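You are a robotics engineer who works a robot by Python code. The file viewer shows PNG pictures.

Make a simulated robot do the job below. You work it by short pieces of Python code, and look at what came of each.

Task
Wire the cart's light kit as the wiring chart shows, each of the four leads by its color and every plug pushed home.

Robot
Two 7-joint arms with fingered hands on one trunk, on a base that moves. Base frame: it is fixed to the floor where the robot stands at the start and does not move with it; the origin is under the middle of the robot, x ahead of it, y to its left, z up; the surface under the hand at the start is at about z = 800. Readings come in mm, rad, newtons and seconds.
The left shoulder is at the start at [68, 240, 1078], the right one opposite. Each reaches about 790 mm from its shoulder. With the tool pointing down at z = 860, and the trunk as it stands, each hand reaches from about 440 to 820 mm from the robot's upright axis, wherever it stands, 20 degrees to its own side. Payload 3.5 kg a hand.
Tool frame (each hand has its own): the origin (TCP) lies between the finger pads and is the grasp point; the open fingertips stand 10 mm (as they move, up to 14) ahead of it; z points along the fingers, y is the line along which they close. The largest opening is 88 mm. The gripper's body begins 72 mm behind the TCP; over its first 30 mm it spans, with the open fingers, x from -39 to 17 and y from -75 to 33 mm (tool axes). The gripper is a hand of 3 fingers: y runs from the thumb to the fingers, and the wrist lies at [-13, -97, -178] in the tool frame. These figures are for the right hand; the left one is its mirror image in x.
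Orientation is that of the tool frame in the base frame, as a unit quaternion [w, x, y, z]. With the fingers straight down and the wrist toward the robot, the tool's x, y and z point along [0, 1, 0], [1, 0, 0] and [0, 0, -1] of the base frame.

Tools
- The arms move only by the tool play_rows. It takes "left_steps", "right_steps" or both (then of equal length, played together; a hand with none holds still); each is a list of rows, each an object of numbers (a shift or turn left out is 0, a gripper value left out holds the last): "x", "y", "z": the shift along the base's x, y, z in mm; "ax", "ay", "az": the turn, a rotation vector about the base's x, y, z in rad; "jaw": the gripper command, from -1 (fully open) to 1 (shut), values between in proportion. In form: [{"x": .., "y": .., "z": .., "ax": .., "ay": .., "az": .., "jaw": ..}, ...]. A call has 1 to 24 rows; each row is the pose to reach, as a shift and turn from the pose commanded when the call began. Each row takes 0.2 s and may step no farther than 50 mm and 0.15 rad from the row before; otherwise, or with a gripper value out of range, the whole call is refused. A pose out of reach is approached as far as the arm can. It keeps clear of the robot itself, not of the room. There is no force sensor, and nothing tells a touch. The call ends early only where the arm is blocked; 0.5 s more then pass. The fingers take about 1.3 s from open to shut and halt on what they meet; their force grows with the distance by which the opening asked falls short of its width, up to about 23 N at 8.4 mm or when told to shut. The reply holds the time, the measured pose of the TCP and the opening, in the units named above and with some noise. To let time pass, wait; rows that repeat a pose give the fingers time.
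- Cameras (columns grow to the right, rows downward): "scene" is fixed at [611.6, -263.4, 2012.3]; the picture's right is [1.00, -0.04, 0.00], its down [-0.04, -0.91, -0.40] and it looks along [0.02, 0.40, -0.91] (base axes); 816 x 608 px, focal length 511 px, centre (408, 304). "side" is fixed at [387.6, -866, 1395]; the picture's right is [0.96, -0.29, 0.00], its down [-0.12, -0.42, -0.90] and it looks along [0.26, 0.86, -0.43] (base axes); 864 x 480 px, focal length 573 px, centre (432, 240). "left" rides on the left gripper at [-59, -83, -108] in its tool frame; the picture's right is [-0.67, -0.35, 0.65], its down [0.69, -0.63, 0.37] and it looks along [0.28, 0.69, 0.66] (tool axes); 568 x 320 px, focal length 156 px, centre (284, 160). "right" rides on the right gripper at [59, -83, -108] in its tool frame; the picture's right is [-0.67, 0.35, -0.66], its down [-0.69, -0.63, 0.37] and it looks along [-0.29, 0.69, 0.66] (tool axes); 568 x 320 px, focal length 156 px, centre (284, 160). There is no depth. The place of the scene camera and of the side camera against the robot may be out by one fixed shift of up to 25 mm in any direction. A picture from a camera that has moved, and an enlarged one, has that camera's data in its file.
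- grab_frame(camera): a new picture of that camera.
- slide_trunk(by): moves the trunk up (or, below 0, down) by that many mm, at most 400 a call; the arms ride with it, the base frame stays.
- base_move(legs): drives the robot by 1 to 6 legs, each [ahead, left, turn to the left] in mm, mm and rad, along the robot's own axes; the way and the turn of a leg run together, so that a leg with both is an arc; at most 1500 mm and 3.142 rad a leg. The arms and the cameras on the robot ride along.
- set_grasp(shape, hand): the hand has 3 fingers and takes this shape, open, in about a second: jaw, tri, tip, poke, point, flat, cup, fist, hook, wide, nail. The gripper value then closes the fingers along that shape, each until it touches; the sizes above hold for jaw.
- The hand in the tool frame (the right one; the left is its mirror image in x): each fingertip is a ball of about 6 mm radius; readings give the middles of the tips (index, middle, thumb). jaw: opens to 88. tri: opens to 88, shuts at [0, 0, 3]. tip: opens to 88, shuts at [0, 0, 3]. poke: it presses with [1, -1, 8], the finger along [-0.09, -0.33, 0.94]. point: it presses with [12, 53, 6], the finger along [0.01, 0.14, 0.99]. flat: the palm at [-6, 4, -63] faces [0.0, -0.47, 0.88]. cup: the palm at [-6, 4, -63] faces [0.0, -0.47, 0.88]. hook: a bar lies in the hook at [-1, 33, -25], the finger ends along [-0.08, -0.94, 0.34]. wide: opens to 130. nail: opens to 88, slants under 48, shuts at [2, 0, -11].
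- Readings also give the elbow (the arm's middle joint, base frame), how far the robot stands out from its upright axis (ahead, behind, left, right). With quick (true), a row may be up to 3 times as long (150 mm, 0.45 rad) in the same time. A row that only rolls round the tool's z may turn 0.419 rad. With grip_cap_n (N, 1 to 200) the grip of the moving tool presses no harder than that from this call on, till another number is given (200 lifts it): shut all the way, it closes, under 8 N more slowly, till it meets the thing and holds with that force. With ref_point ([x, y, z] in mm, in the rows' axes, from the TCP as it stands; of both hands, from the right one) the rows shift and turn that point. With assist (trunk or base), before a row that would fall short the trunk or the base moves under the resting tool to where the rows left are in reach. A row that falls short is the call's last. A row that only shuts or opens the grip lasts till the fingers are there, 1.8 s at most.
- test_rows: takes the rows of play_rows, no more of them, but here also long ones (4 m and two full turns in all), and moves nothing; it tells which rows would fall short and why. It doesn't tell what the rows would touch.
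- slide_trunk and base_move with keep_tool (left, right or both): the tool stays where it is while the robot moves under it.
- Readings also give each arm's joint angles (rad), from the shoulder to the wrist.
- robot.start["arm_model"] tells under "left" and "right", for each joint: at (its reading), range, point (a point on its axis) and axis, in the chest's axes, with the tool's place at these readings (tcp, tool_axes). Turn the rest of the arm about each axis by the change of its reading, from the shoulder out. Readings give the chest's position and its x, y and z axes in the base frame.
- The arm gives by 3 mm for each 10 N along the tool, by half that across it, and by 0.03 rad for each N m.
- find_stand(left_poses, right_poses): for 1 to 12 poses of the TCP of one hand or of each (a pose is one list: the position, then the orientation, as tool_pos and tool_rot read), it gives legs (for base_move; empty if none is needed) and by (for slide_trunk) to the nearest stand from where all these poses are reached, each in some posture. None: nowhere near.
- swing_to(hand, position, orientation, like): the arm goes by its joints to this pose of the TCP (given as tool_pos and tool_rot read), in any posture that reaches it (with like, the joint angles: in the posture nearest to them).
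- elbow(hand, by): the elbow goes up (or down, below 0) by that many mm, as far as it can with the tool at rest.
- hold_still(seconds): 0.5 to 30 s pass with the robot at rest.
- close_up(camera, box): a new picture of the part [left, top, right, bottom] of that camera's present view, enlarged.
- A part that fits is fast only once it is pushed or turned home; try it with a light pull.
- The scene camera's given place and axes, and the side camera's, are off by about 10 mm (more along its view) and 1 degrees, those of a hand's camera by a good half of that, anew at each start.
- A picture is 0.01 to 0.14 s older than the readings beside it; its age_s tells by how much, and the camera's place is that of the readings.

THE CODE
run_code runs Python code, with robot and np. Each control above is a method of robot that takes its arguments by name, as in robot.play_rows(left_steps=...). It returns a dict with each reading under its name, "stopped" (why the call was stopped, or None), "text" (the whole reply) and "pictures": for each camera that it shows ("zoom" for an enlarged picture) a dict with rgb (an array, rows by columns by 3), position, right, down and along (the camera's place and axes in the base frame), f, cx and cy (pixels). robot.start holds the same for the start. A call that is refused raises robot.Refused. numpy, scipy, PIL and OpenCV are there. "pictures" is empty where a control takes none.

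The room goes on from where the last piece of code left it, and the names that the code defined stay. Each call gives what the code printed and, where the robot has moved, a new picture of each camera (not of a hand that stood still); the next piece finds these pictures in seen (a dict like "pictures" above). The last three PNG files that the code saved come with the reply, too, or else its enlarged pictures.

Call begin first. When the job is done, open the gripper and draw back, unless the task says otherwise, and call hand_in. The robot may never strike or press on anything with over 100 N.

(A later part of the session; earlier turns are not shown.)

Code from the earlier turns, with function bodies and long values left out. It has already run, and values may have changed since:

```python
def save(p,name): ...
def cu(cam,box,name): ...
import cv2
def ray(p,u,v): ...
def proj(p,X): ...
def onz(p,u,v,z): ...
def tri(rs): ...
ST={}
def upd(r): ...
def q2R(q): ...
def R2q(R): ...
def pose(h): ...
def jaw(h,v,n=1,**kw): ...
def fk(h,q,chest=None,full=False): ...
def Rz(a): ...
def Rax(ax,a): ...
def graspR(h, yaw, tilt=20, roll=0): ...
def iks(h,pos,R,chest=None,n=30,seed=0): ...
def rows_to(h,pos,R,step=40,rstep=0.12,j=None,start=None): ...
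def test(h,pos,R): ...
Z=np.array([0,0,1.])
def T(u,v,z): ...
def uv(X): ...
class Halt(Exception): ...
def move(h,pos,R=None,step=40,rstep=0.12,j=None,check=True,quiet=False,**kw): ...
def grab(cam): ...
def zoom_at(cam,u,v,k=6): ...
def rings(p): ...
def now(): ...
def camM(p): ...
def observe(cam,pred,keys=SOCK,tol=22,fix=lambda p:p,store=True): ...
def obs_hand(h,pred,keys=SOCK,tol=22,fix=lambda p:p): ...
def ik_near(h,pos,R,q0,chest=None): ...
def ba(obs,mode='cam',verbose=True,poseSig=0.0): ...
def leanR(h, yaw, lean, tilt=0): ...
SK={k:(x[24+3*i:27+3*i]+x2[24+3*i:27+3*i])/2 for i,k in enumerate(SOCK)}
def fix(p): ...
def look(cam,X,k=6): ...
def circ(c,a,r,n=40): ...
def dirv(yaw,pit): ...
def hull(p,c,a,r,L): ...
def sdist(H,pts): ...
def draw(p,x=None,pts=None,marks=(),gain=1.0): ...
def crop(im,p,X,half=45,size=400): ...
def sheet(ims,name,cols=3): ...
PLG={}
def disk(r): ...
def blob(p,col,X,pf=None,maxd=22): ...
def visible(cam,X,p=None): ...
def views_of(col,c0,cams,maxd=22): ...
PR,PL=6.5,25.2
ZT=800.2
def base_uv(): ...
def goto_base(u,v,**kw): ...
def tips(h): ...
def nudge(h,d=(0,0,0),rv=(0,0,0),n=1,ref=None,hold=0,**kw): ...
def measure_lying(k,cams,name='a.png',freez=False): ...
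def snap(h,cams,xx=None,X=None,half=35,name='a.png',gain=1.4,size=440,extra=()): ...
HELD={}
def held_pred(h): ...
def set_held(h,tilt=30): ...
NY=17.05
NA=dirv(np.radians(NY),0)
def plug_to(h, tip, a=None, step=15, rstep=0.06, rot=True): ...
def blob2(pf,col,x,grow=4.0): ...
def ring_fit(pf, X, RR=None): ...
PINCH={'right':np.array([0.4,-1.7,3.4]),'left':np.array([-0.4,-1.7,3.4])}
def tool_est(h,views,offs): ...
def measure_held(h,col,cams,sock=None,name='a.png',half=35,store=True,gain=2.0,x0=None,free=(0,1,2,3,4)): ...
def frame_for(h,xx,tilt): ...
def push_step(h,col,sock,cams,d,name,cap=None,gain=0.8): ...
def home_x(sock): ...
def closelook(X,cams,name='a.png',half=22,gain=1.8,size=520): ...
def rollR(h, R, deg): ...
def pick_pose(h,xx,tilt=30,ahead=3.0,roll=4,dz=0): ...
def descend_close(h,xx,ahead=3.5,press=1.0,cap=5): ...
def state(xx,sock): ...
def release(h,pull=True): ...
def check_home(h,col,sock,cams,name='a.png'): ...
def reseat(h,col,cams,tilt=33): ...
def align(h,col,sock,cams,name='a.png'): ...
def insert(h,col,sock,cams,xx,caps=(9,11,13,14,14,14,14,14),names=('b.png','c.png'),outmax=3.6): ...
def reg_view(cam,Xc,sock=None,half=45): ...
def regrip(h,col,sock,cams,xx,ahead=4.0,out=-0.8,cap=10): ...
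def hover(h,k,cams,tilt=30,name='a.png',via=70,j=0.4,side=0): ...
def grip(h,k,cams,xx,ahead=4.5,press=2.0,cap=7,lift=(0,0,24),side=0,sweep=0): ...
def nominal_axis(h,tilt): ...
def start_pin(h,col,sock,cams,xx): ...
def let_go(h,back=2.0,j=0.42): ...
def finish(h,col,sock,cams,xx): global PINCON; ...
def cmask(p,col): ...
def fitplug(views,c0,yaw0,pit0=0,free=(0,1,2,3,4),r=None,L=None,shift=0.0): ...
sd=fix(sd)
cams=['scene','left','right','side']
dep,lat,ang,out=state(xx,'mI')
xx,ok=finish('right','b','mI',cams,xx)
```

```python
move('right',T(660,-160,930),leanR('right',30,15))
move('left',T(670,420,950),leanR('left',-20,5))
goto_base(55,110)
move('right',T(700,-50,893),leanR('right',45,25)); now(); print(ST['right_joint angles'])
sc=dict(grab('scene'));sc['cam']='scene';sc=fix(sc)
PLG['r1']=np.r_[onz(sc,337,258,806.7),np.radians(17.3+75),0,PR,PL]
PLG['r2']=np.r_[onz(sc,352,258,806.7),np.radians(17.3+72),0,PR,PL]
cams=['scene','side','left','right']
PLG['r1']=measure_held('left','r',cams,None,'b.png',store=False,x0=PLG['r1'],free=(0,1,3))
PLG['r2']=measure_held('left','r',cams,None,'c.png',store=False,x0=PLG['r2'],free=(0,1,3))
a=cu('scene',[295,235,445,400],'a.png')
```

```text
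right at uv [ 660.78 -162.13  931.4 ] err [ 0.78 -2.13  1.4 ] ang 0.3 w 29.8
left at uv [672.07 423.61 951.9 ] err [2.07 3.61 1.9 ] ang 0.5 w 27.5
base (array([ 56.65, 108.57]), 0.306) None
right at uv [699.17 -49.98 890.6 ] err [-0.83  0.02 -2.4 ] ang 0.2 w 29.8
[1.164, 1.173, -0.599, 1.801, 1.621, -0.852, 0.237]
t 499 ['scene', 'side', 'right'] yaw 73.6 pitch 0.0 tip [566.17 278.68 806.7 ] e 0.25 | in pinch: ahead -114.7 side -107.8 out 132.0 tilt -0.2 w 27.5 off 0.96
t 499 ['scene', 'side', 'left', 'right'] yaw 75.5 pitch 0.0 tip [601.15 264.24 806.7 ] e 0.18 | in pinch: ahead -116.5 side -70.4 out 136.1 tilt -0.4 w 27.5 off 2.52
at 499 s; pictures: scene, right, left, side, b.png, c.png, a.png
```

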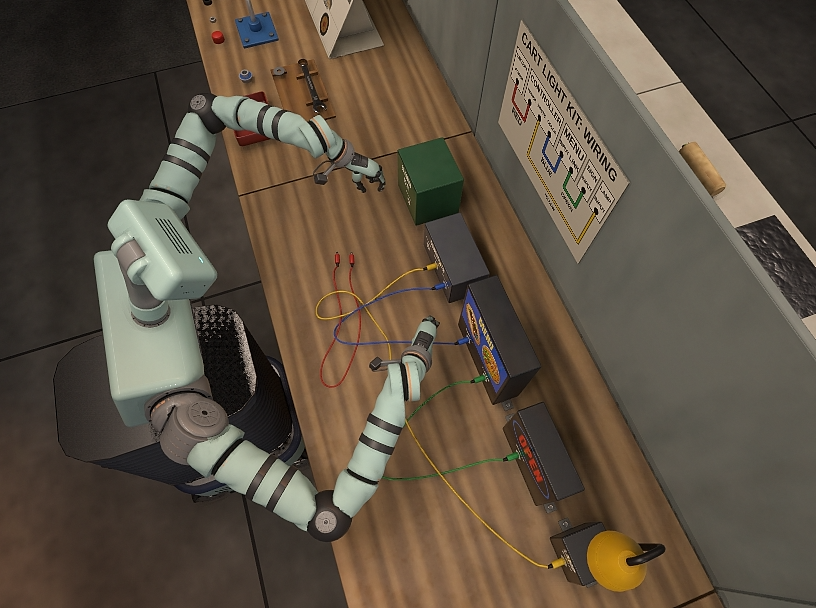

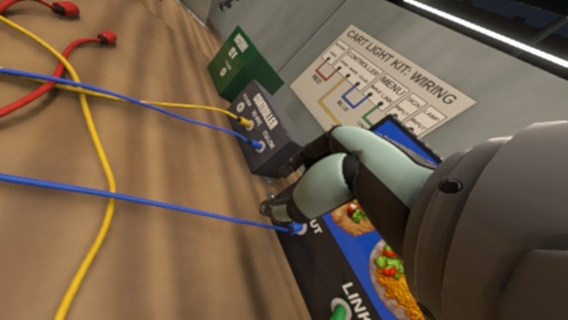

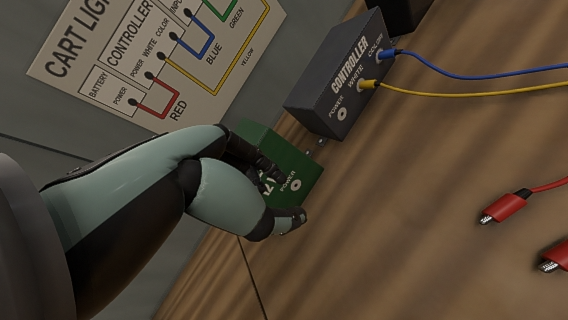

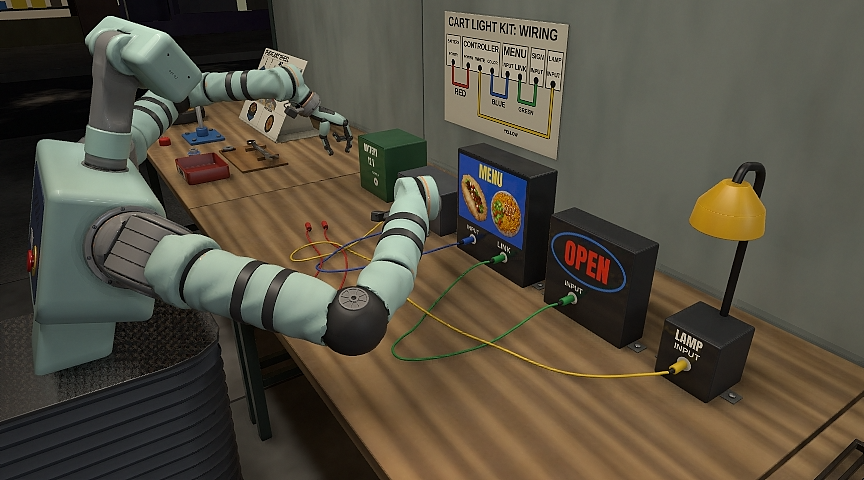

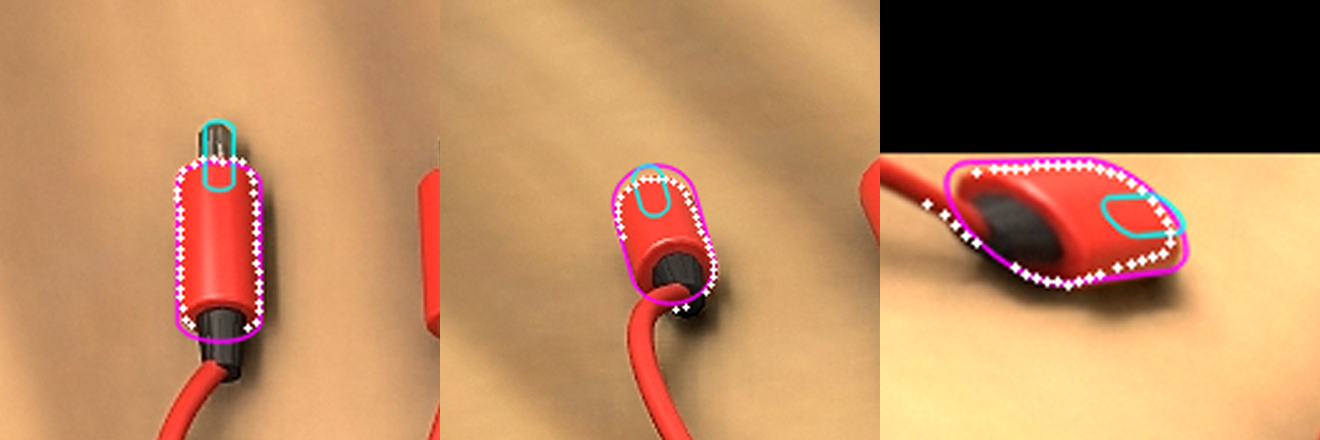

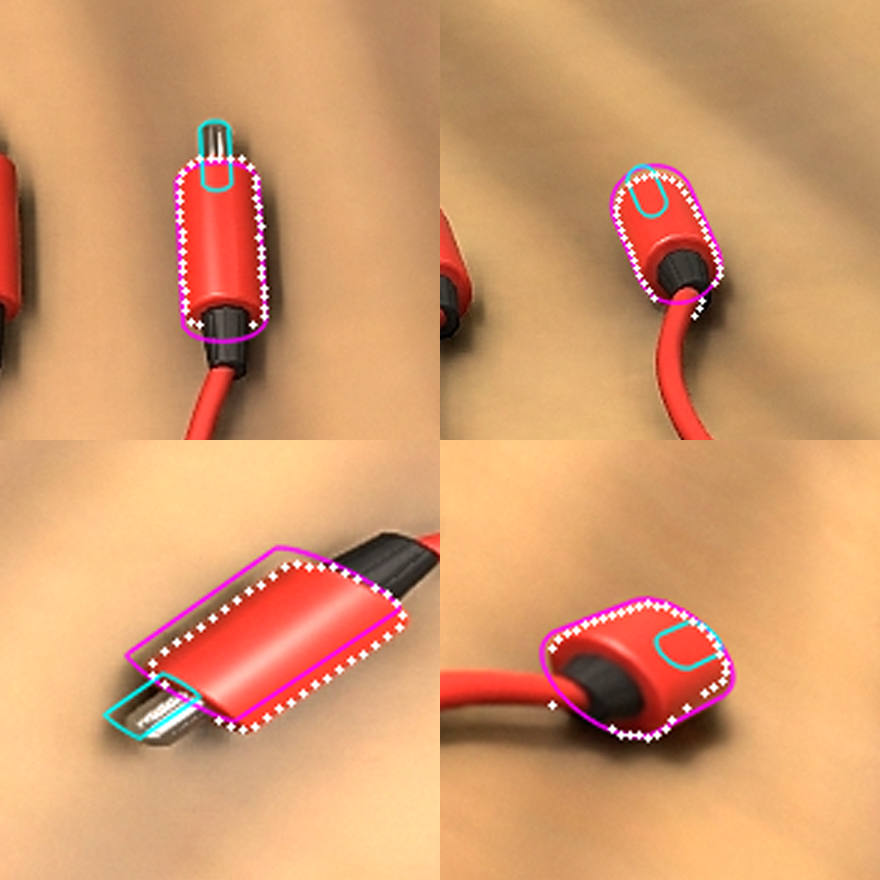

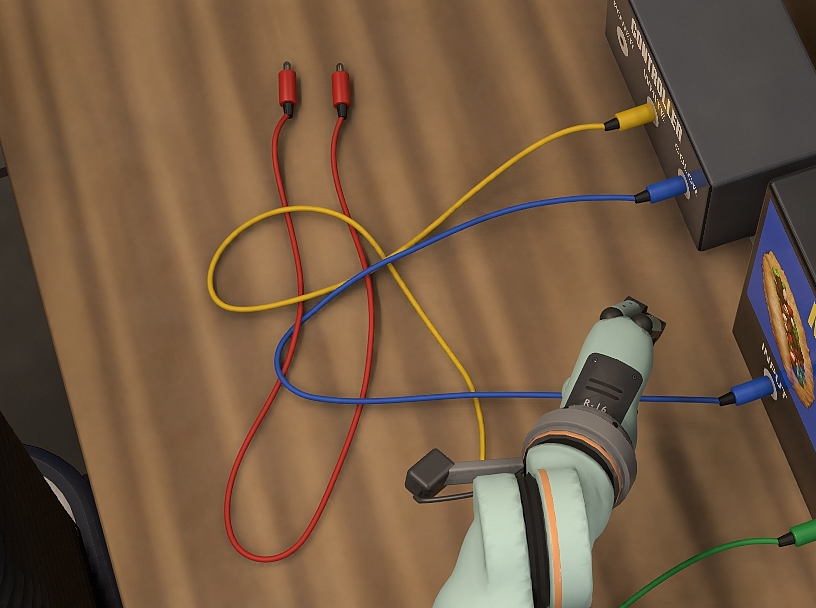

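```python
cams=['scene','side','left','right']
xx=hover('left','r2',cams,30,j=0.42)
print(ST['left_fingertips'],uv(pose('left')[0]))
snap('left',cams,name='b.png',extra=[(t,5.5) for t in tips('left')[[0,2]]],gain=1.8)
```

```text
[1.967, 0.934, -1.639, 2.18, 1.443, -1.965, 1.988]
t 502 ['side', 'left', 'right'] yaw 74.4 pitch 0.0 tip [601.24 262.06 806.7 ] e 0.22 | in pinch: ahead 1.0 side -1.8 out 16.4 tilt 30.1 w 26.4 off 2.12
[[-0.3, 18.6, 3.2], [8.2, -3.2, -38.7], [-0.5, -20.0, 1.9]] [595.43 238.73 825.7 ]
at 502 s; pictures: scene, left, side, a.png, b.png
```

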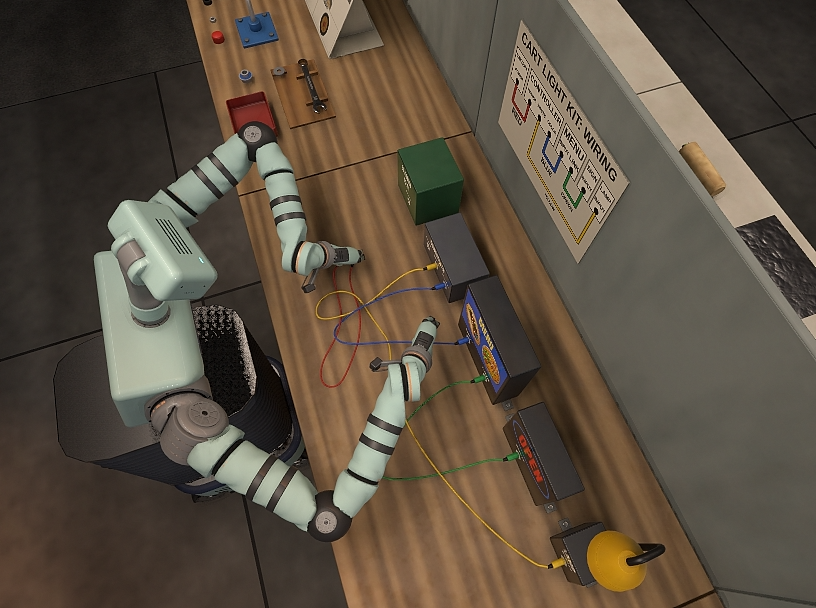

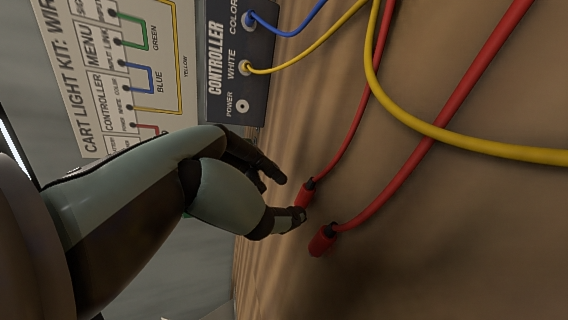

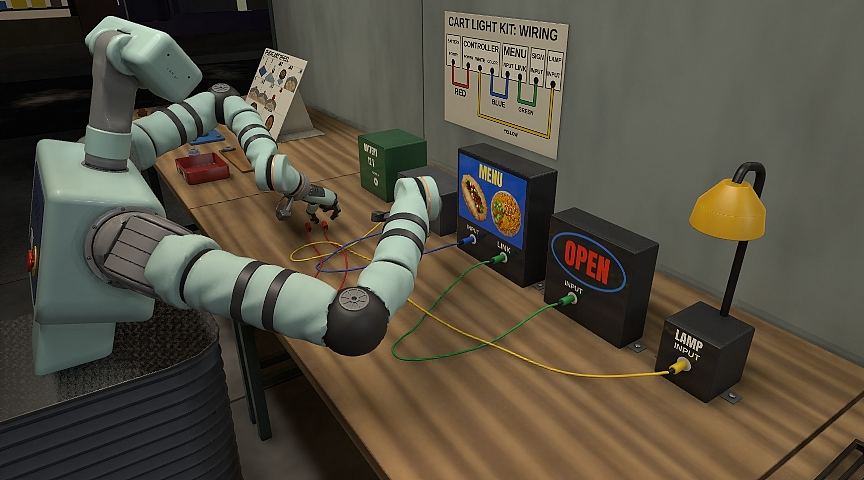

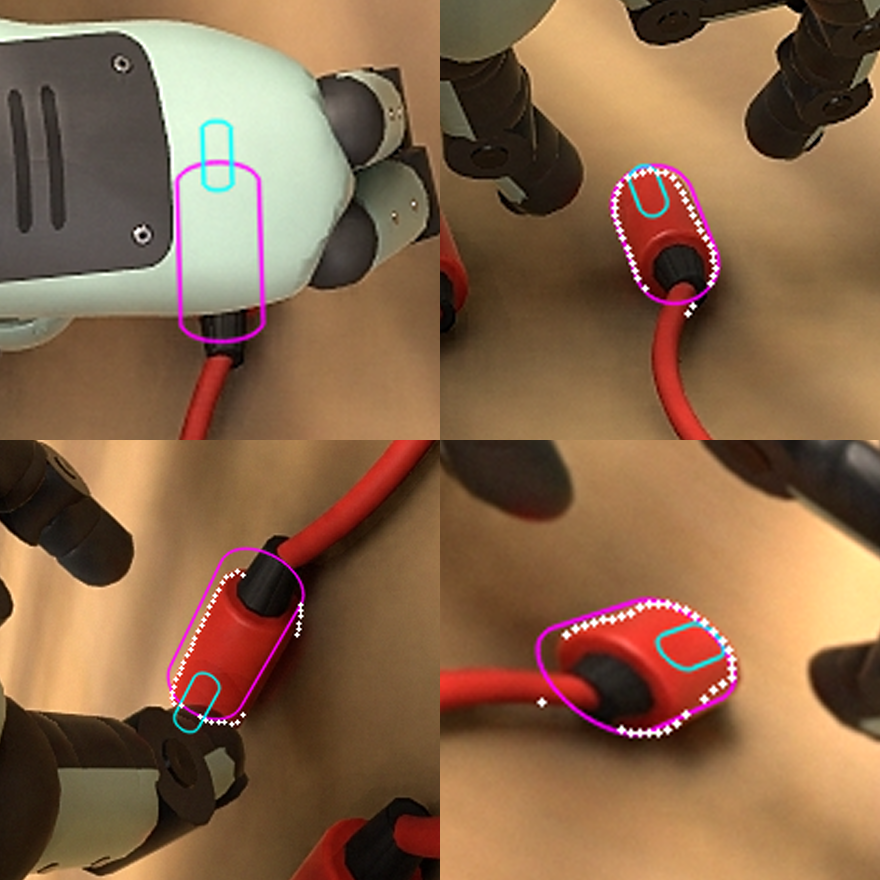

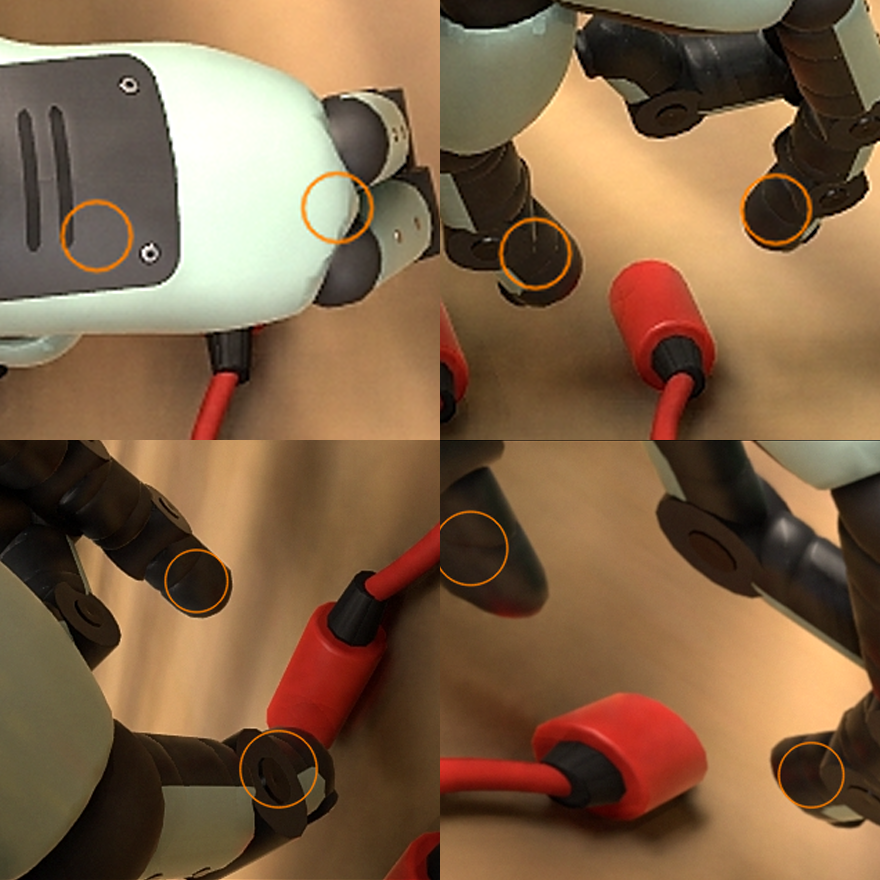

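```python
import inspect
print(pose('left'))
xx=hover('left','r2',['scene','side','left','right'],30,j=0.42)
```

```text
(array([497.5, 405. , 825.7]), array([[-0.07,  1.  ,  0.04],
       [ 0.86,  0.04,  0.5 ],
       [ 0.5 ,  0.07, -0.86]]))
[1.96, 0.918, -1.644, 2.175, 1.435, -1.974, 2.009]
t 505 ['side', 'left', 'right'] yaw 75.6 pitch 0.0 tip [600.39 261.58 806.7 ] e 0.25 | in pinch: ahead 2.7 side -2.3 out 11.8 tilt 30.0 w 26.4 off 2.03
at 505 s; pictures: scene, left, side, a.png
```

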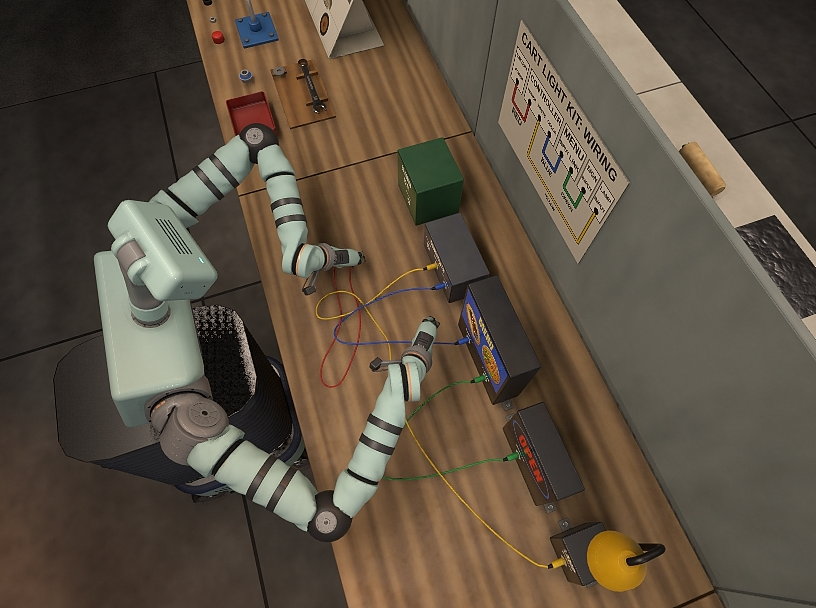

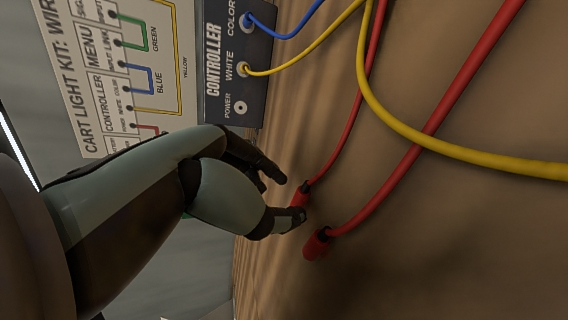

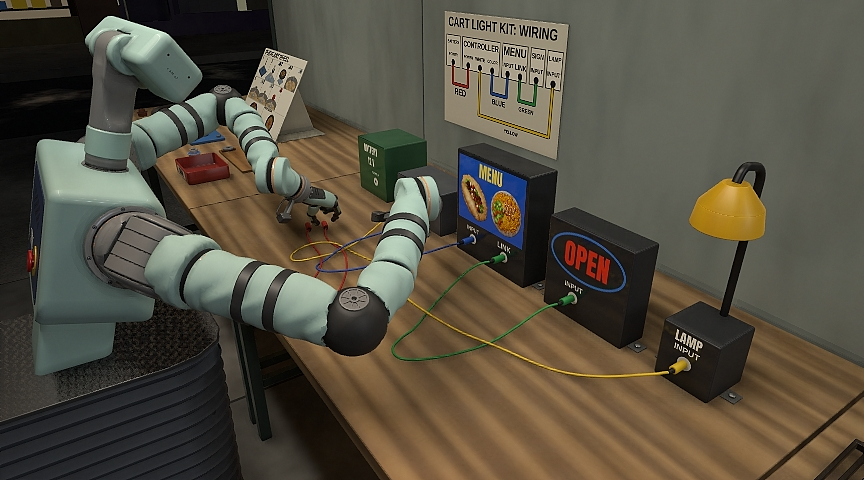

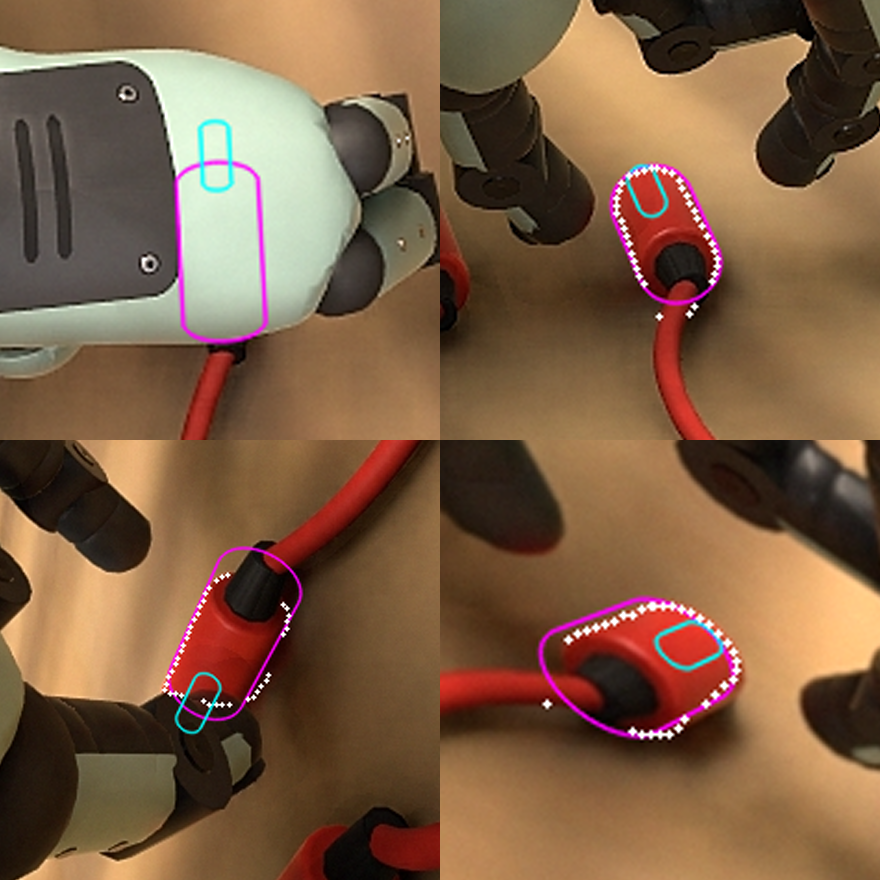

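```python
print(PINCH, PLG['r2'], PLG['r1'], uv(PLG['r2'][:3]), uv(PLG['r1'][:3]))
```

```text
{'right': array([ 0.4, -1.7,  3.4]), 'left': array([-0.4, -1.7,  3.4])} [496.4  408.48 806.7    1.62   0.     6.5   25.2 ] [457.93 411.84 806.7    1.58   0.     6.5   25.2 ] [595.42 242.38 806.7 ] [559.68 257.03 806.7 ]
at 505 s; pictures: none, as the robot has not moved
```

```python
def blob2(pf,col,x,grow=4.0):
    m=cmask(pf,col); X=x[:3]; s=pf['f']/np.linalg.norm(X-pf['position'])
    H=hull(pf,X,dirv(x[3],x[4]),PR+grow,PL+2*grow); reg=np.zeros_like(m); cv2.fillConvexPoly(reg,np.round(H).astype(np.int32),1)
    m=cv2.morphologyEx(m,cv2.MORPH_OPEN,disk(max(1,0.6*s)))
    m=cv2.morphologyEx(m,cv2.MORPH_CLOSE,disk(max(1,0.5*s)))
    if col=='r' and THIN:
        s2=pf['f']/((X-pf['position'])@pf['along'])
        core=cv2.morphologyEx(m,cv2.MORPH_OPEN,disk(THIN*s2))
        thin=(m>0)&(cv2.dilate(core,disk(max(1,0.8*s2)))==0)
        n,lab,st,cen=cv2.connectedComponentsWithStats(thin.astype(np.uint8))
        for i in range(1,n):
            mi=lab==i
            if (mi&(reg==0)).sum()>8*s*s: m[mi]=0
    n,lab,st,cen=cv2.connectedComponentsWithStats(m); keep=np.zeros_like(m)
    for i in range(1,n):
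        mi=(lab==i); ins=(mi&(reg>0)).sum()
        if ins>5*s*s and (ins>0.6*st[i,4] or ins>40*s*s): keep|=(mi&(reg>0)).astype(np.uint8)
    cs,_=cv2.findContours(keep,cv2.RETR_EXTERNAL,cv2.CHAIN_APPROX_NONE)
    if not cs: return None
    c=np.concatenate(cs); Hh=cv2.convexHull(c)[:,0,:].astype(float); c=c[:,0,:].astype(float); Hh_,W=m.shape
    if len(Hh)<3: return None
    c=c[sdist(Hh,c)>-max(1.2,0.35*s)]
    c=c[(c[:,0]>0)&(c[:,1]>0)&(c[:,0]<W-1)&(c[:,1]<Hh_-1)&(sdist(H,c)<-1.5)]
    if len(c)<10: return None
    return c[np.linspace(0,len(c)-1,min(len(c),120)).astype(int)]+0.5
THIN=2.8
cams=['side','left','right']
x0=PLG['r2'].copy()
xx=measure_held('left','r',cams,None,'a.png',store=False,x0=x0,free=(0,1,3))
print(uv(xx[:3]), fitplug.off)
```

```text
t 505 ['side', 'left', 'right'] yaw 74.3 pitch 0.0 tip [600.31 260.47 806.7 ] e 0.29 | in pinch: ahead 1.8 side -2.7 out 11.6 tilt 30.1 w 26.4 off 2.39
[594.1  238.74 806.7 ] [[-0.04  0.11]
 [ 0.75 -2.19]
 [-2.39 -0.76]]
at 505 s; pictures: a.png
```

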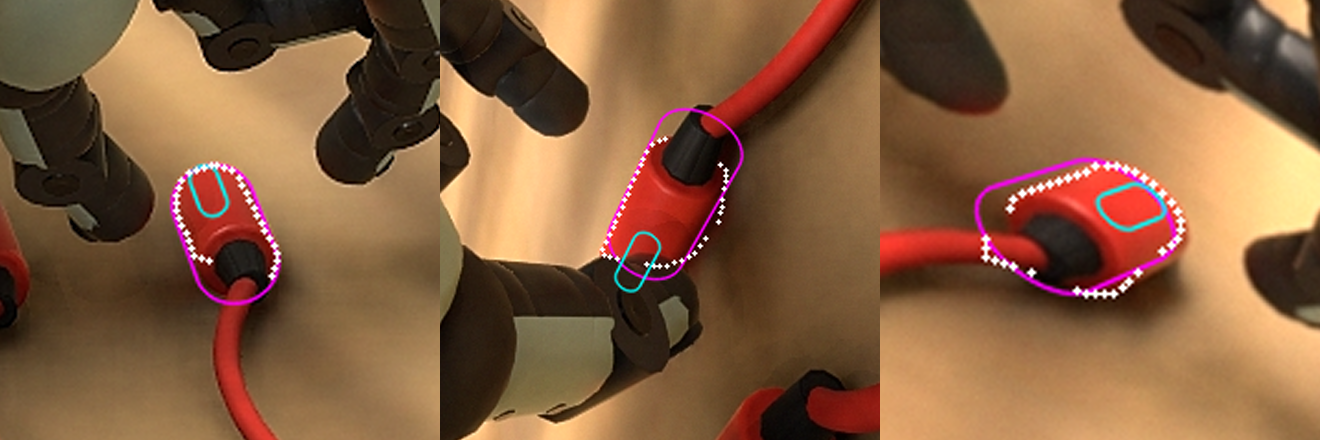

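```python
h='left'
x0=PLG['r2'].copy(); x0[:3]=T(595.0,242.0,ZT+PR)
gp,gR=pick_pose(h,x0,30,ahead=4.5)
print(uv(gp),uv(pose(h)[0]))
move(h,gp+Z*5,gR,step=8,quiet=True); now()
print([uv(t).round(1) for t in tips(h)], ST['left_fingertips'])
def look3(X,cams,name,half=35,marks=True):
    zs=[z for z in (reg_view(c,X,None) for c in cams) if z is not None]
    ims=[]
    for z in zs:
        ims.append(crop(draw(z,look3.x,None,[(t,6) for t in tips('left')[[0,2]]] if marks else [],gain=2.0 if z['cam'] in('left','right') else 1.6),z,X,half,440))
    sheet(ims,name,len(ims) if len(ims)<4 else 2)
look3.x=x0
look3(x0[:3],cams,'a.png')
```

```text
[594.94 235.96 809.96] [596.36 236.35 821.5 ]
[array([612.3, 231.4, 814. ]), array([585.3, 224.4, 853. ]), array([574.7, 240.4, 812.5])] [[-0.3, 18.6, 3.2], [8.2, -3.2, -38.7], [-0.5, -20.0, 1.9]]
at 506 s; pictures: scene, left, side, a.png
```

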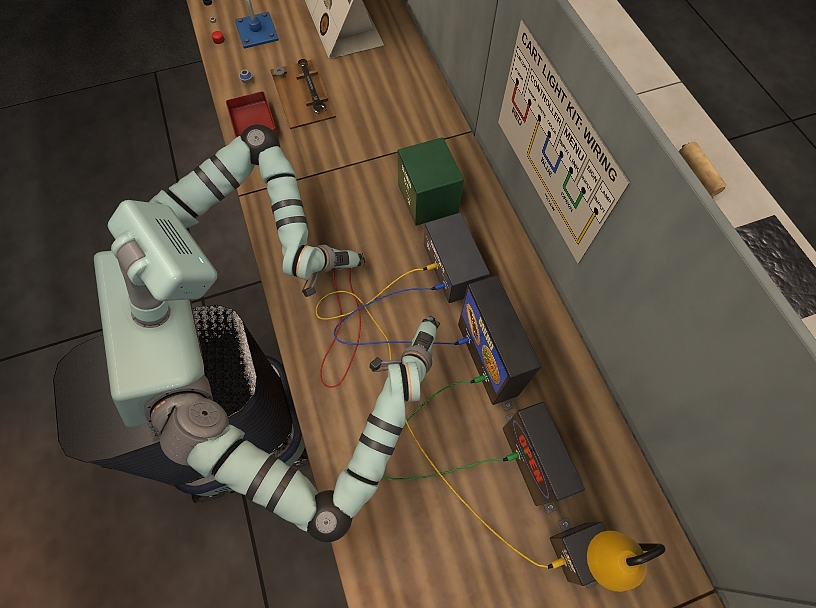

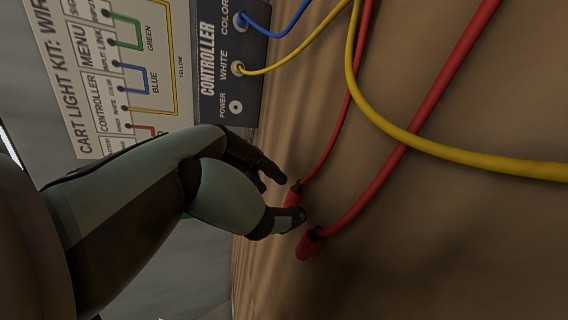

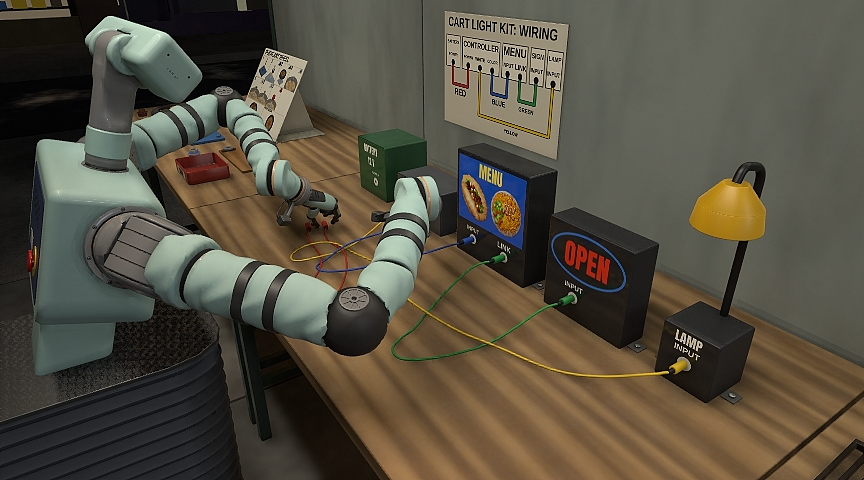

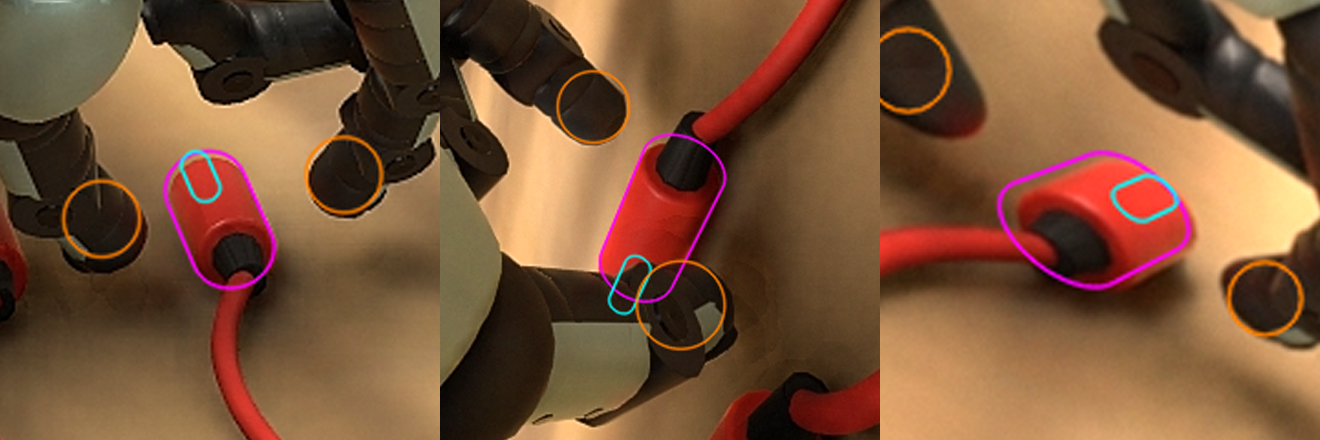

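```python
f0=np.array(ST[h+'_fingertips'])
nudge(h,-Z*5.5,n=2); now()
print('down',uv(pose(h)[0]),[uv(t).round(1) for t in tips(h)[[0,2]]],(np.array(ST[h+'_fingertips'])-f0)[[0,2]].ravel())
nudge(h,-Z*2.5,n=2); now()
print('down',uv(pose(h)[0]),[uv(t).round(1) for t in tips(h)[[0,2]]],(np.array(ST[h+'_fingertips'])-f0)[[0,2]].ravel())
look3(x0[:3],cams,'a.png')
```

```text
down [595.44 235.07 811.6 ] [array([613.9, 231.6, 809.9]), array([577.4, 242. , 808.6])] [0.  0.  0.  1.5 0.6 0.7]
down [594.29 235.42 811.6 ] [array([612.8, 232. , 809.9]), array([576.6, 241. , 809.2])] [ 0.   0.   0.   0.7  1.4 -0.4]
at 508 s; pictures: scene, left, side, a.png
```

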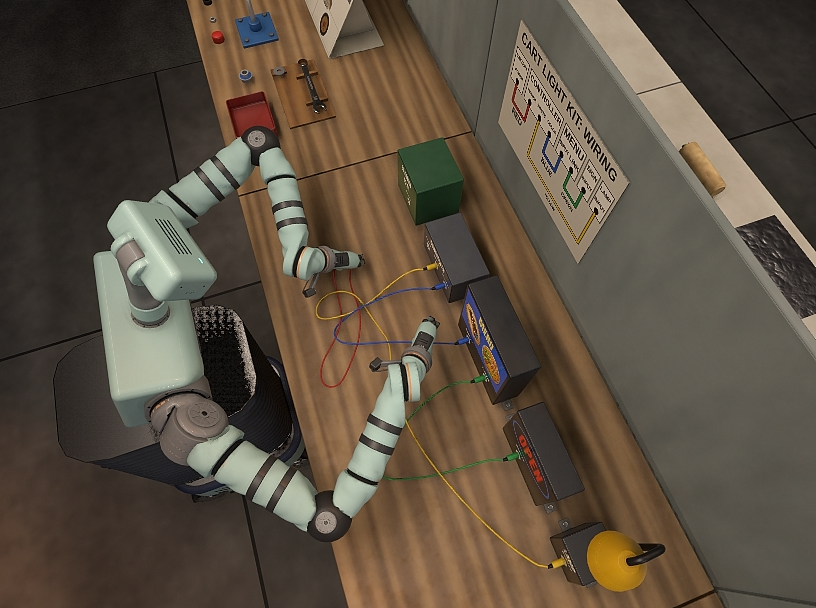

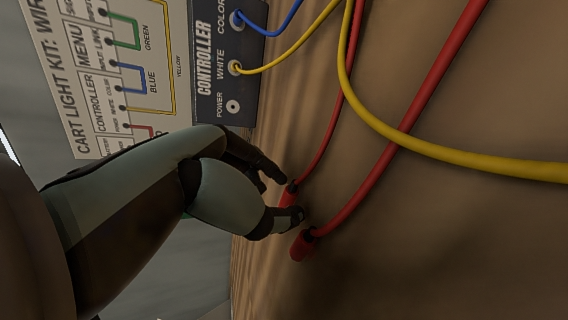

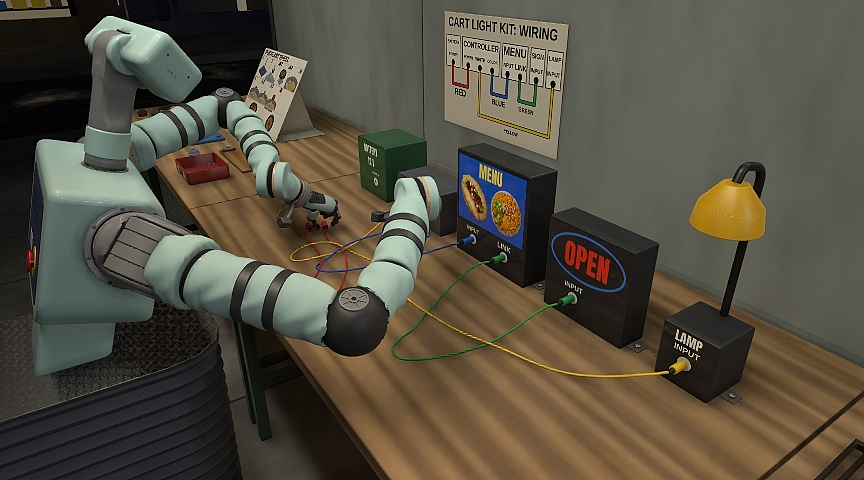

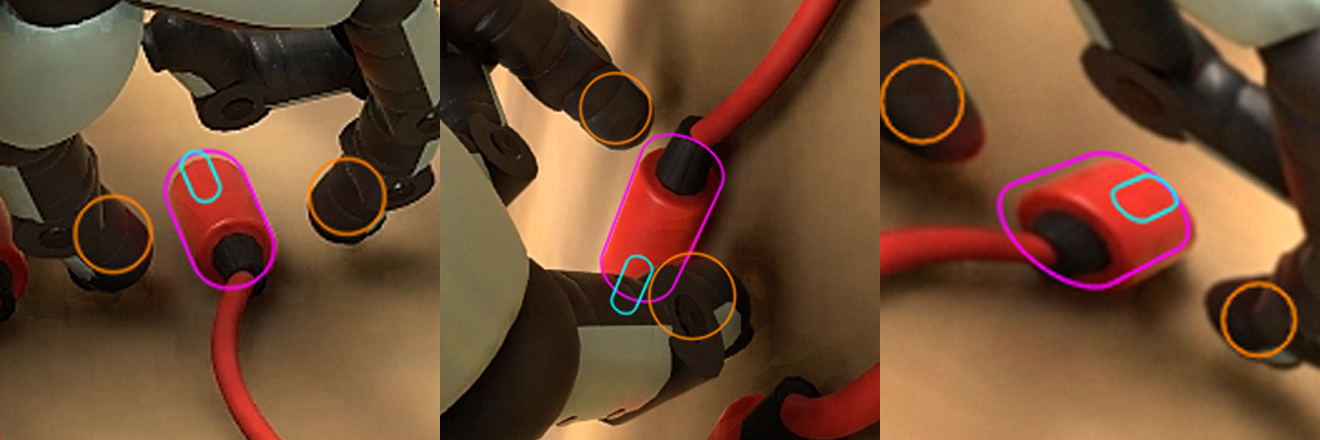

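```python
p,R=pose(h)
a_=np.cross(R[:,1],Z); a_/=np.linalg.norm(a_)
nudge(h,Z*1.5,-a_*np.radians(1.5),n=1); now()
print('down',uv(pose(h)[0]),[uv(t).round(1) for t in tips(h)[[0,2]]],(np.array(ST[h+'_fingertips'])-f0)[[0,2]].ravel())
jaw(h,1,1,grip_cap_n=7); now()
print('shut',uv(pose(h)[0]),[uv(t)[2].round(1) for t in tips(h)[[0,2]]],ST[h+'_fingertips'])
xx=measure_held(h,'r',cams,None,'a.png',x0=x0)
nudge(h,Z*6,n=1); nudge(h,Z*24,n=2,grip_cap_n=8); now()
print('up',ST[h+'_fingertips'])
xx=measure_held(h,'r',cams,None,'b.png')
```

```text
down [594.5  234.73 811.6 ] [array([612.9, 231.3, 809.4]), array([575.7, 241. , 809.1])] [0.  0.  0.  0.8 0.1 0.2]
shut [593.81 234.53 811.4 ] [np.float64(808.3), np.float64(808.8)] [[-1.4, 8.9, 3.2], [8.7, -2.7, -48.1], [0.7, -11.1, 2.9]]
t 511 ['side', 'left', 'right'] yaw 75.9 pitch -1.2 tip [599.22 260.46 806.68] e 0.23 | in pinch: ahead 4.2 side -1.1 out 0.6 tilt 31.0 w 6.9 off 2.49
up [[-1.4, 8.9, 3.2], [6.9, -1.2, -50.1], [-0.3, -10.5, 1.9]]
t 513 ['side', 'left', 'right'] yaw 76.6 pitch -3.3 tip [600.5  265.46 833.99] e 0.16 | in pinch: ahead 7.7 side 0.5 out 1.8 tilt 33.1 w 8.3 off 1.14
at 513 s; pictures: scene, left, side, a.png, b.png
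```

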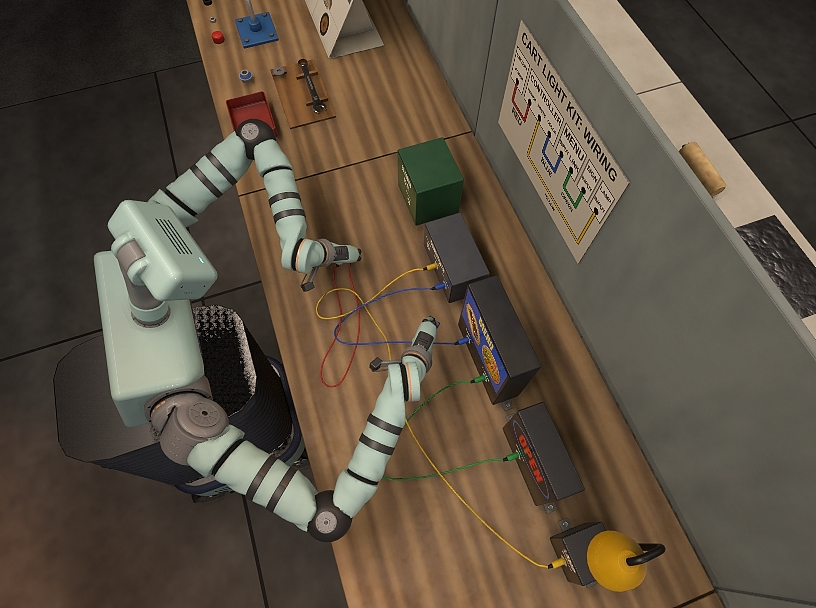

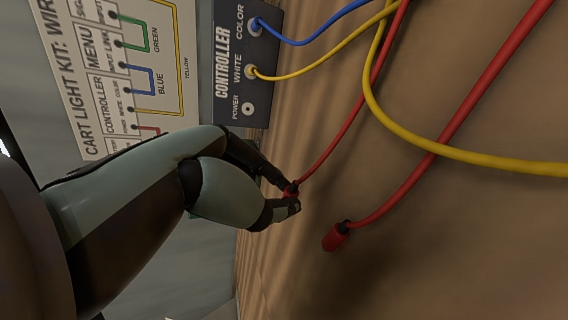

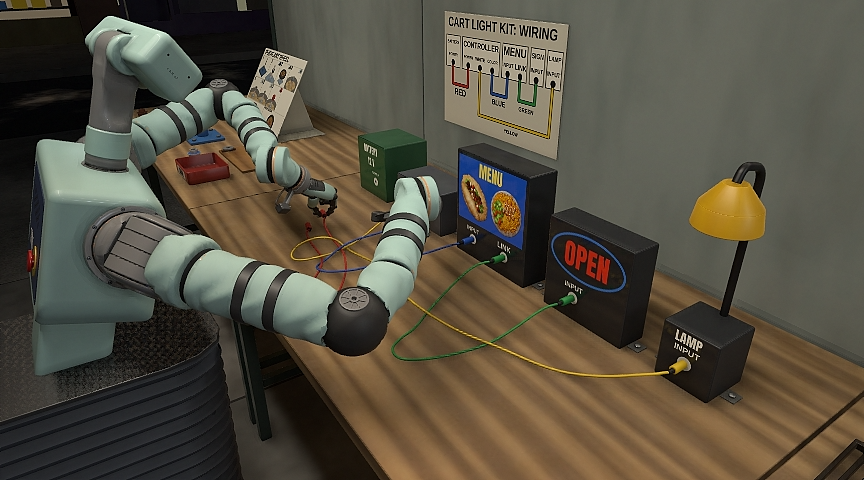

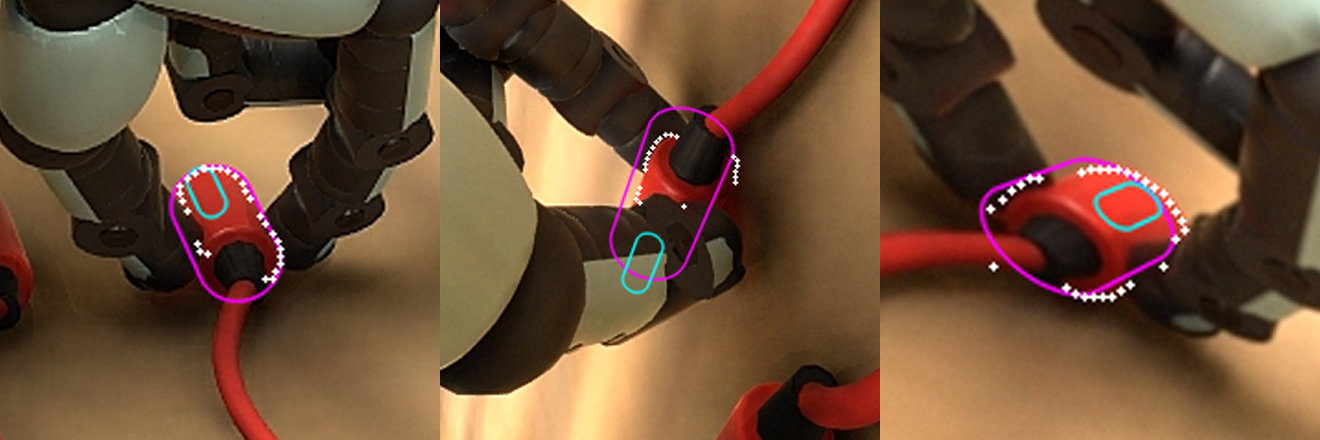

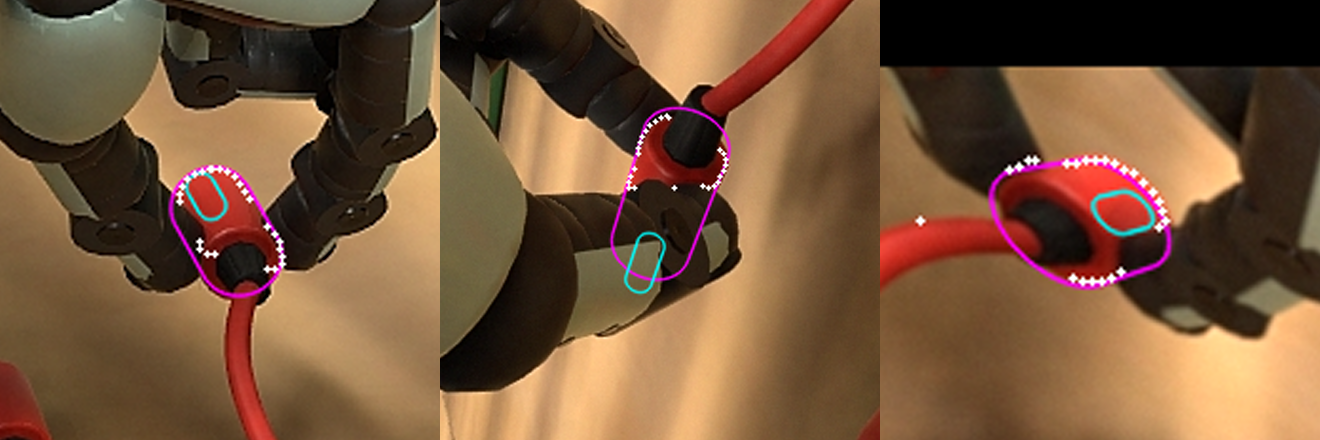

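```python
nominal_axis(h,30)
print(HELD[h])
move(h,T(655,215,862),graspR(h,17.3+37,30),step=35)
move(h,T(722,196,855),graspR(h,NY,30),step=35)
plug_to(h,SK['cP']-NA*15,rot=False); now()
print(ST[h+'_fingertips'])
cams=['scene','side','left','right']
xx=measure_held(h,'r',cams,'cP','a.png')
```

```text
(array([ 4.64, -1.72,  8.95]), array([0.87, 0.  , 0.5 ]))
left at uv [654.32 214.95 862.6 ] err [-0.68 -0.05  0.6 ] ang 0.4 w 8.4
left at uv [721.72 195.94 854.4 ] err [-0.28 -0.06 -0.6 ] ang 0.4 w 8.4
shift [24.82 -5.32 -4.84] turn [0. 0. 0.]
[[-1.4, 8.9, 3.2], [6.9, -1.2, -50.1], [-0.3, -10.5, 1.9]]
t 518 ['scene*', 'side', 'left*', 'right*'] yaw 5.7 pitch 1.5 tip [-15.09   2.77  -1.8 ] e 0.21 | in pinch: ahead 7.7 side 0.1 out 3.7 tilt 28.0 w 8.4 off 0.34
at 518 s; pictures: scene, left, side, a.png
```

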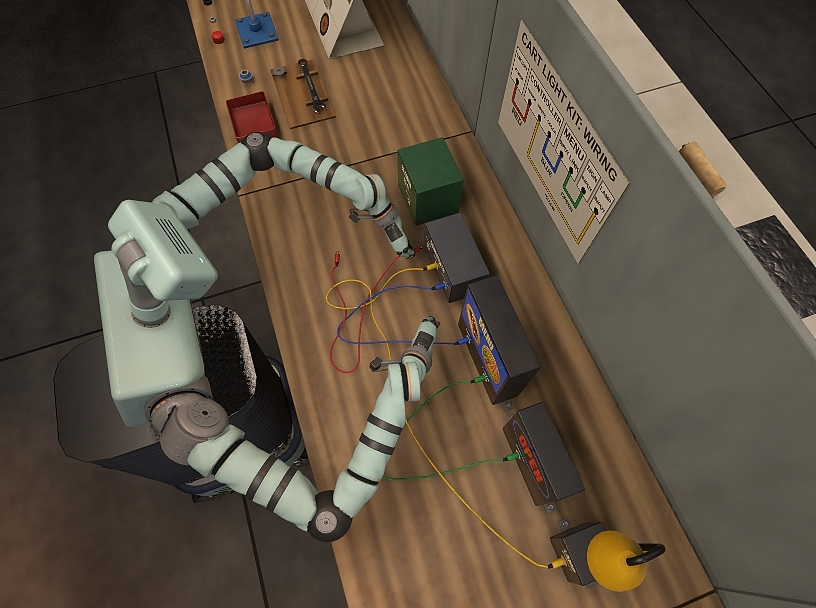

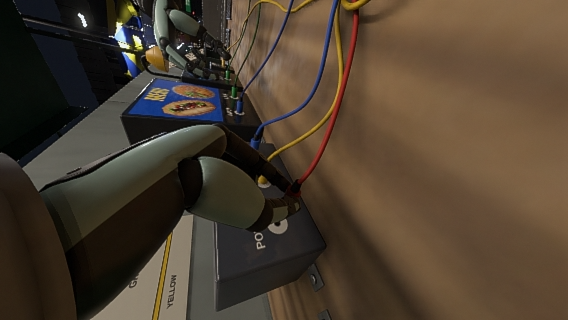

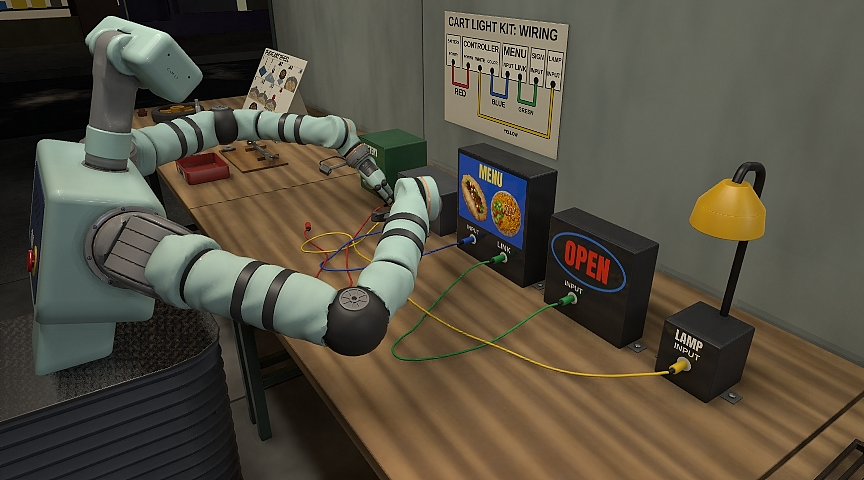

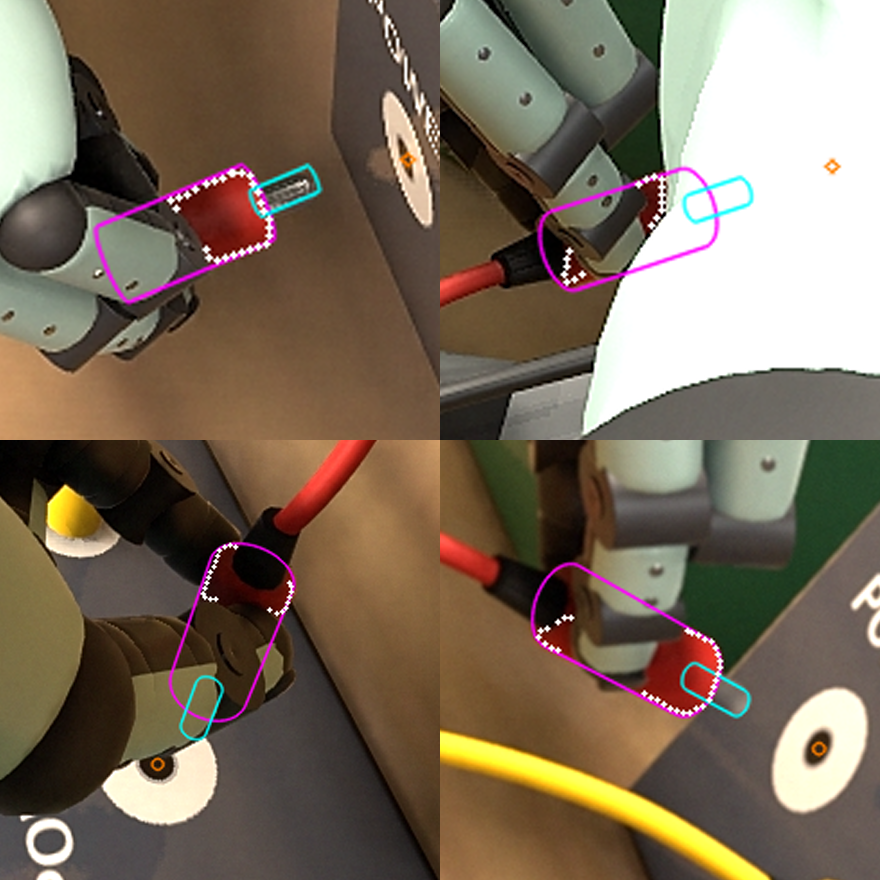

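```python
cams=['scene','left','right']
xx,ok=align(h,'r','cP',cams); print(ok,ST[h+'_fingertips'])
```

```text
shift [12.09 -2.76  1.8 ] turn [ 0.01  1.46 -5.67]
t 519 ['scene*', 'left*', 'right*'] yaw -2.2 pitch 1.1 tip [-3.07 -0.62  0.97] e 0.14 | in pinch: ahead 7.3 side 0.6 out 3.9 tilt 27.2 w 8.4 off 0.14
True [[-1.4, 8.9, 3.2], [6.9, -1.2, -50.1], [-0.4, -10.6, 2.0]]
at 519 s; pictures: scene, left, side, a.png
```

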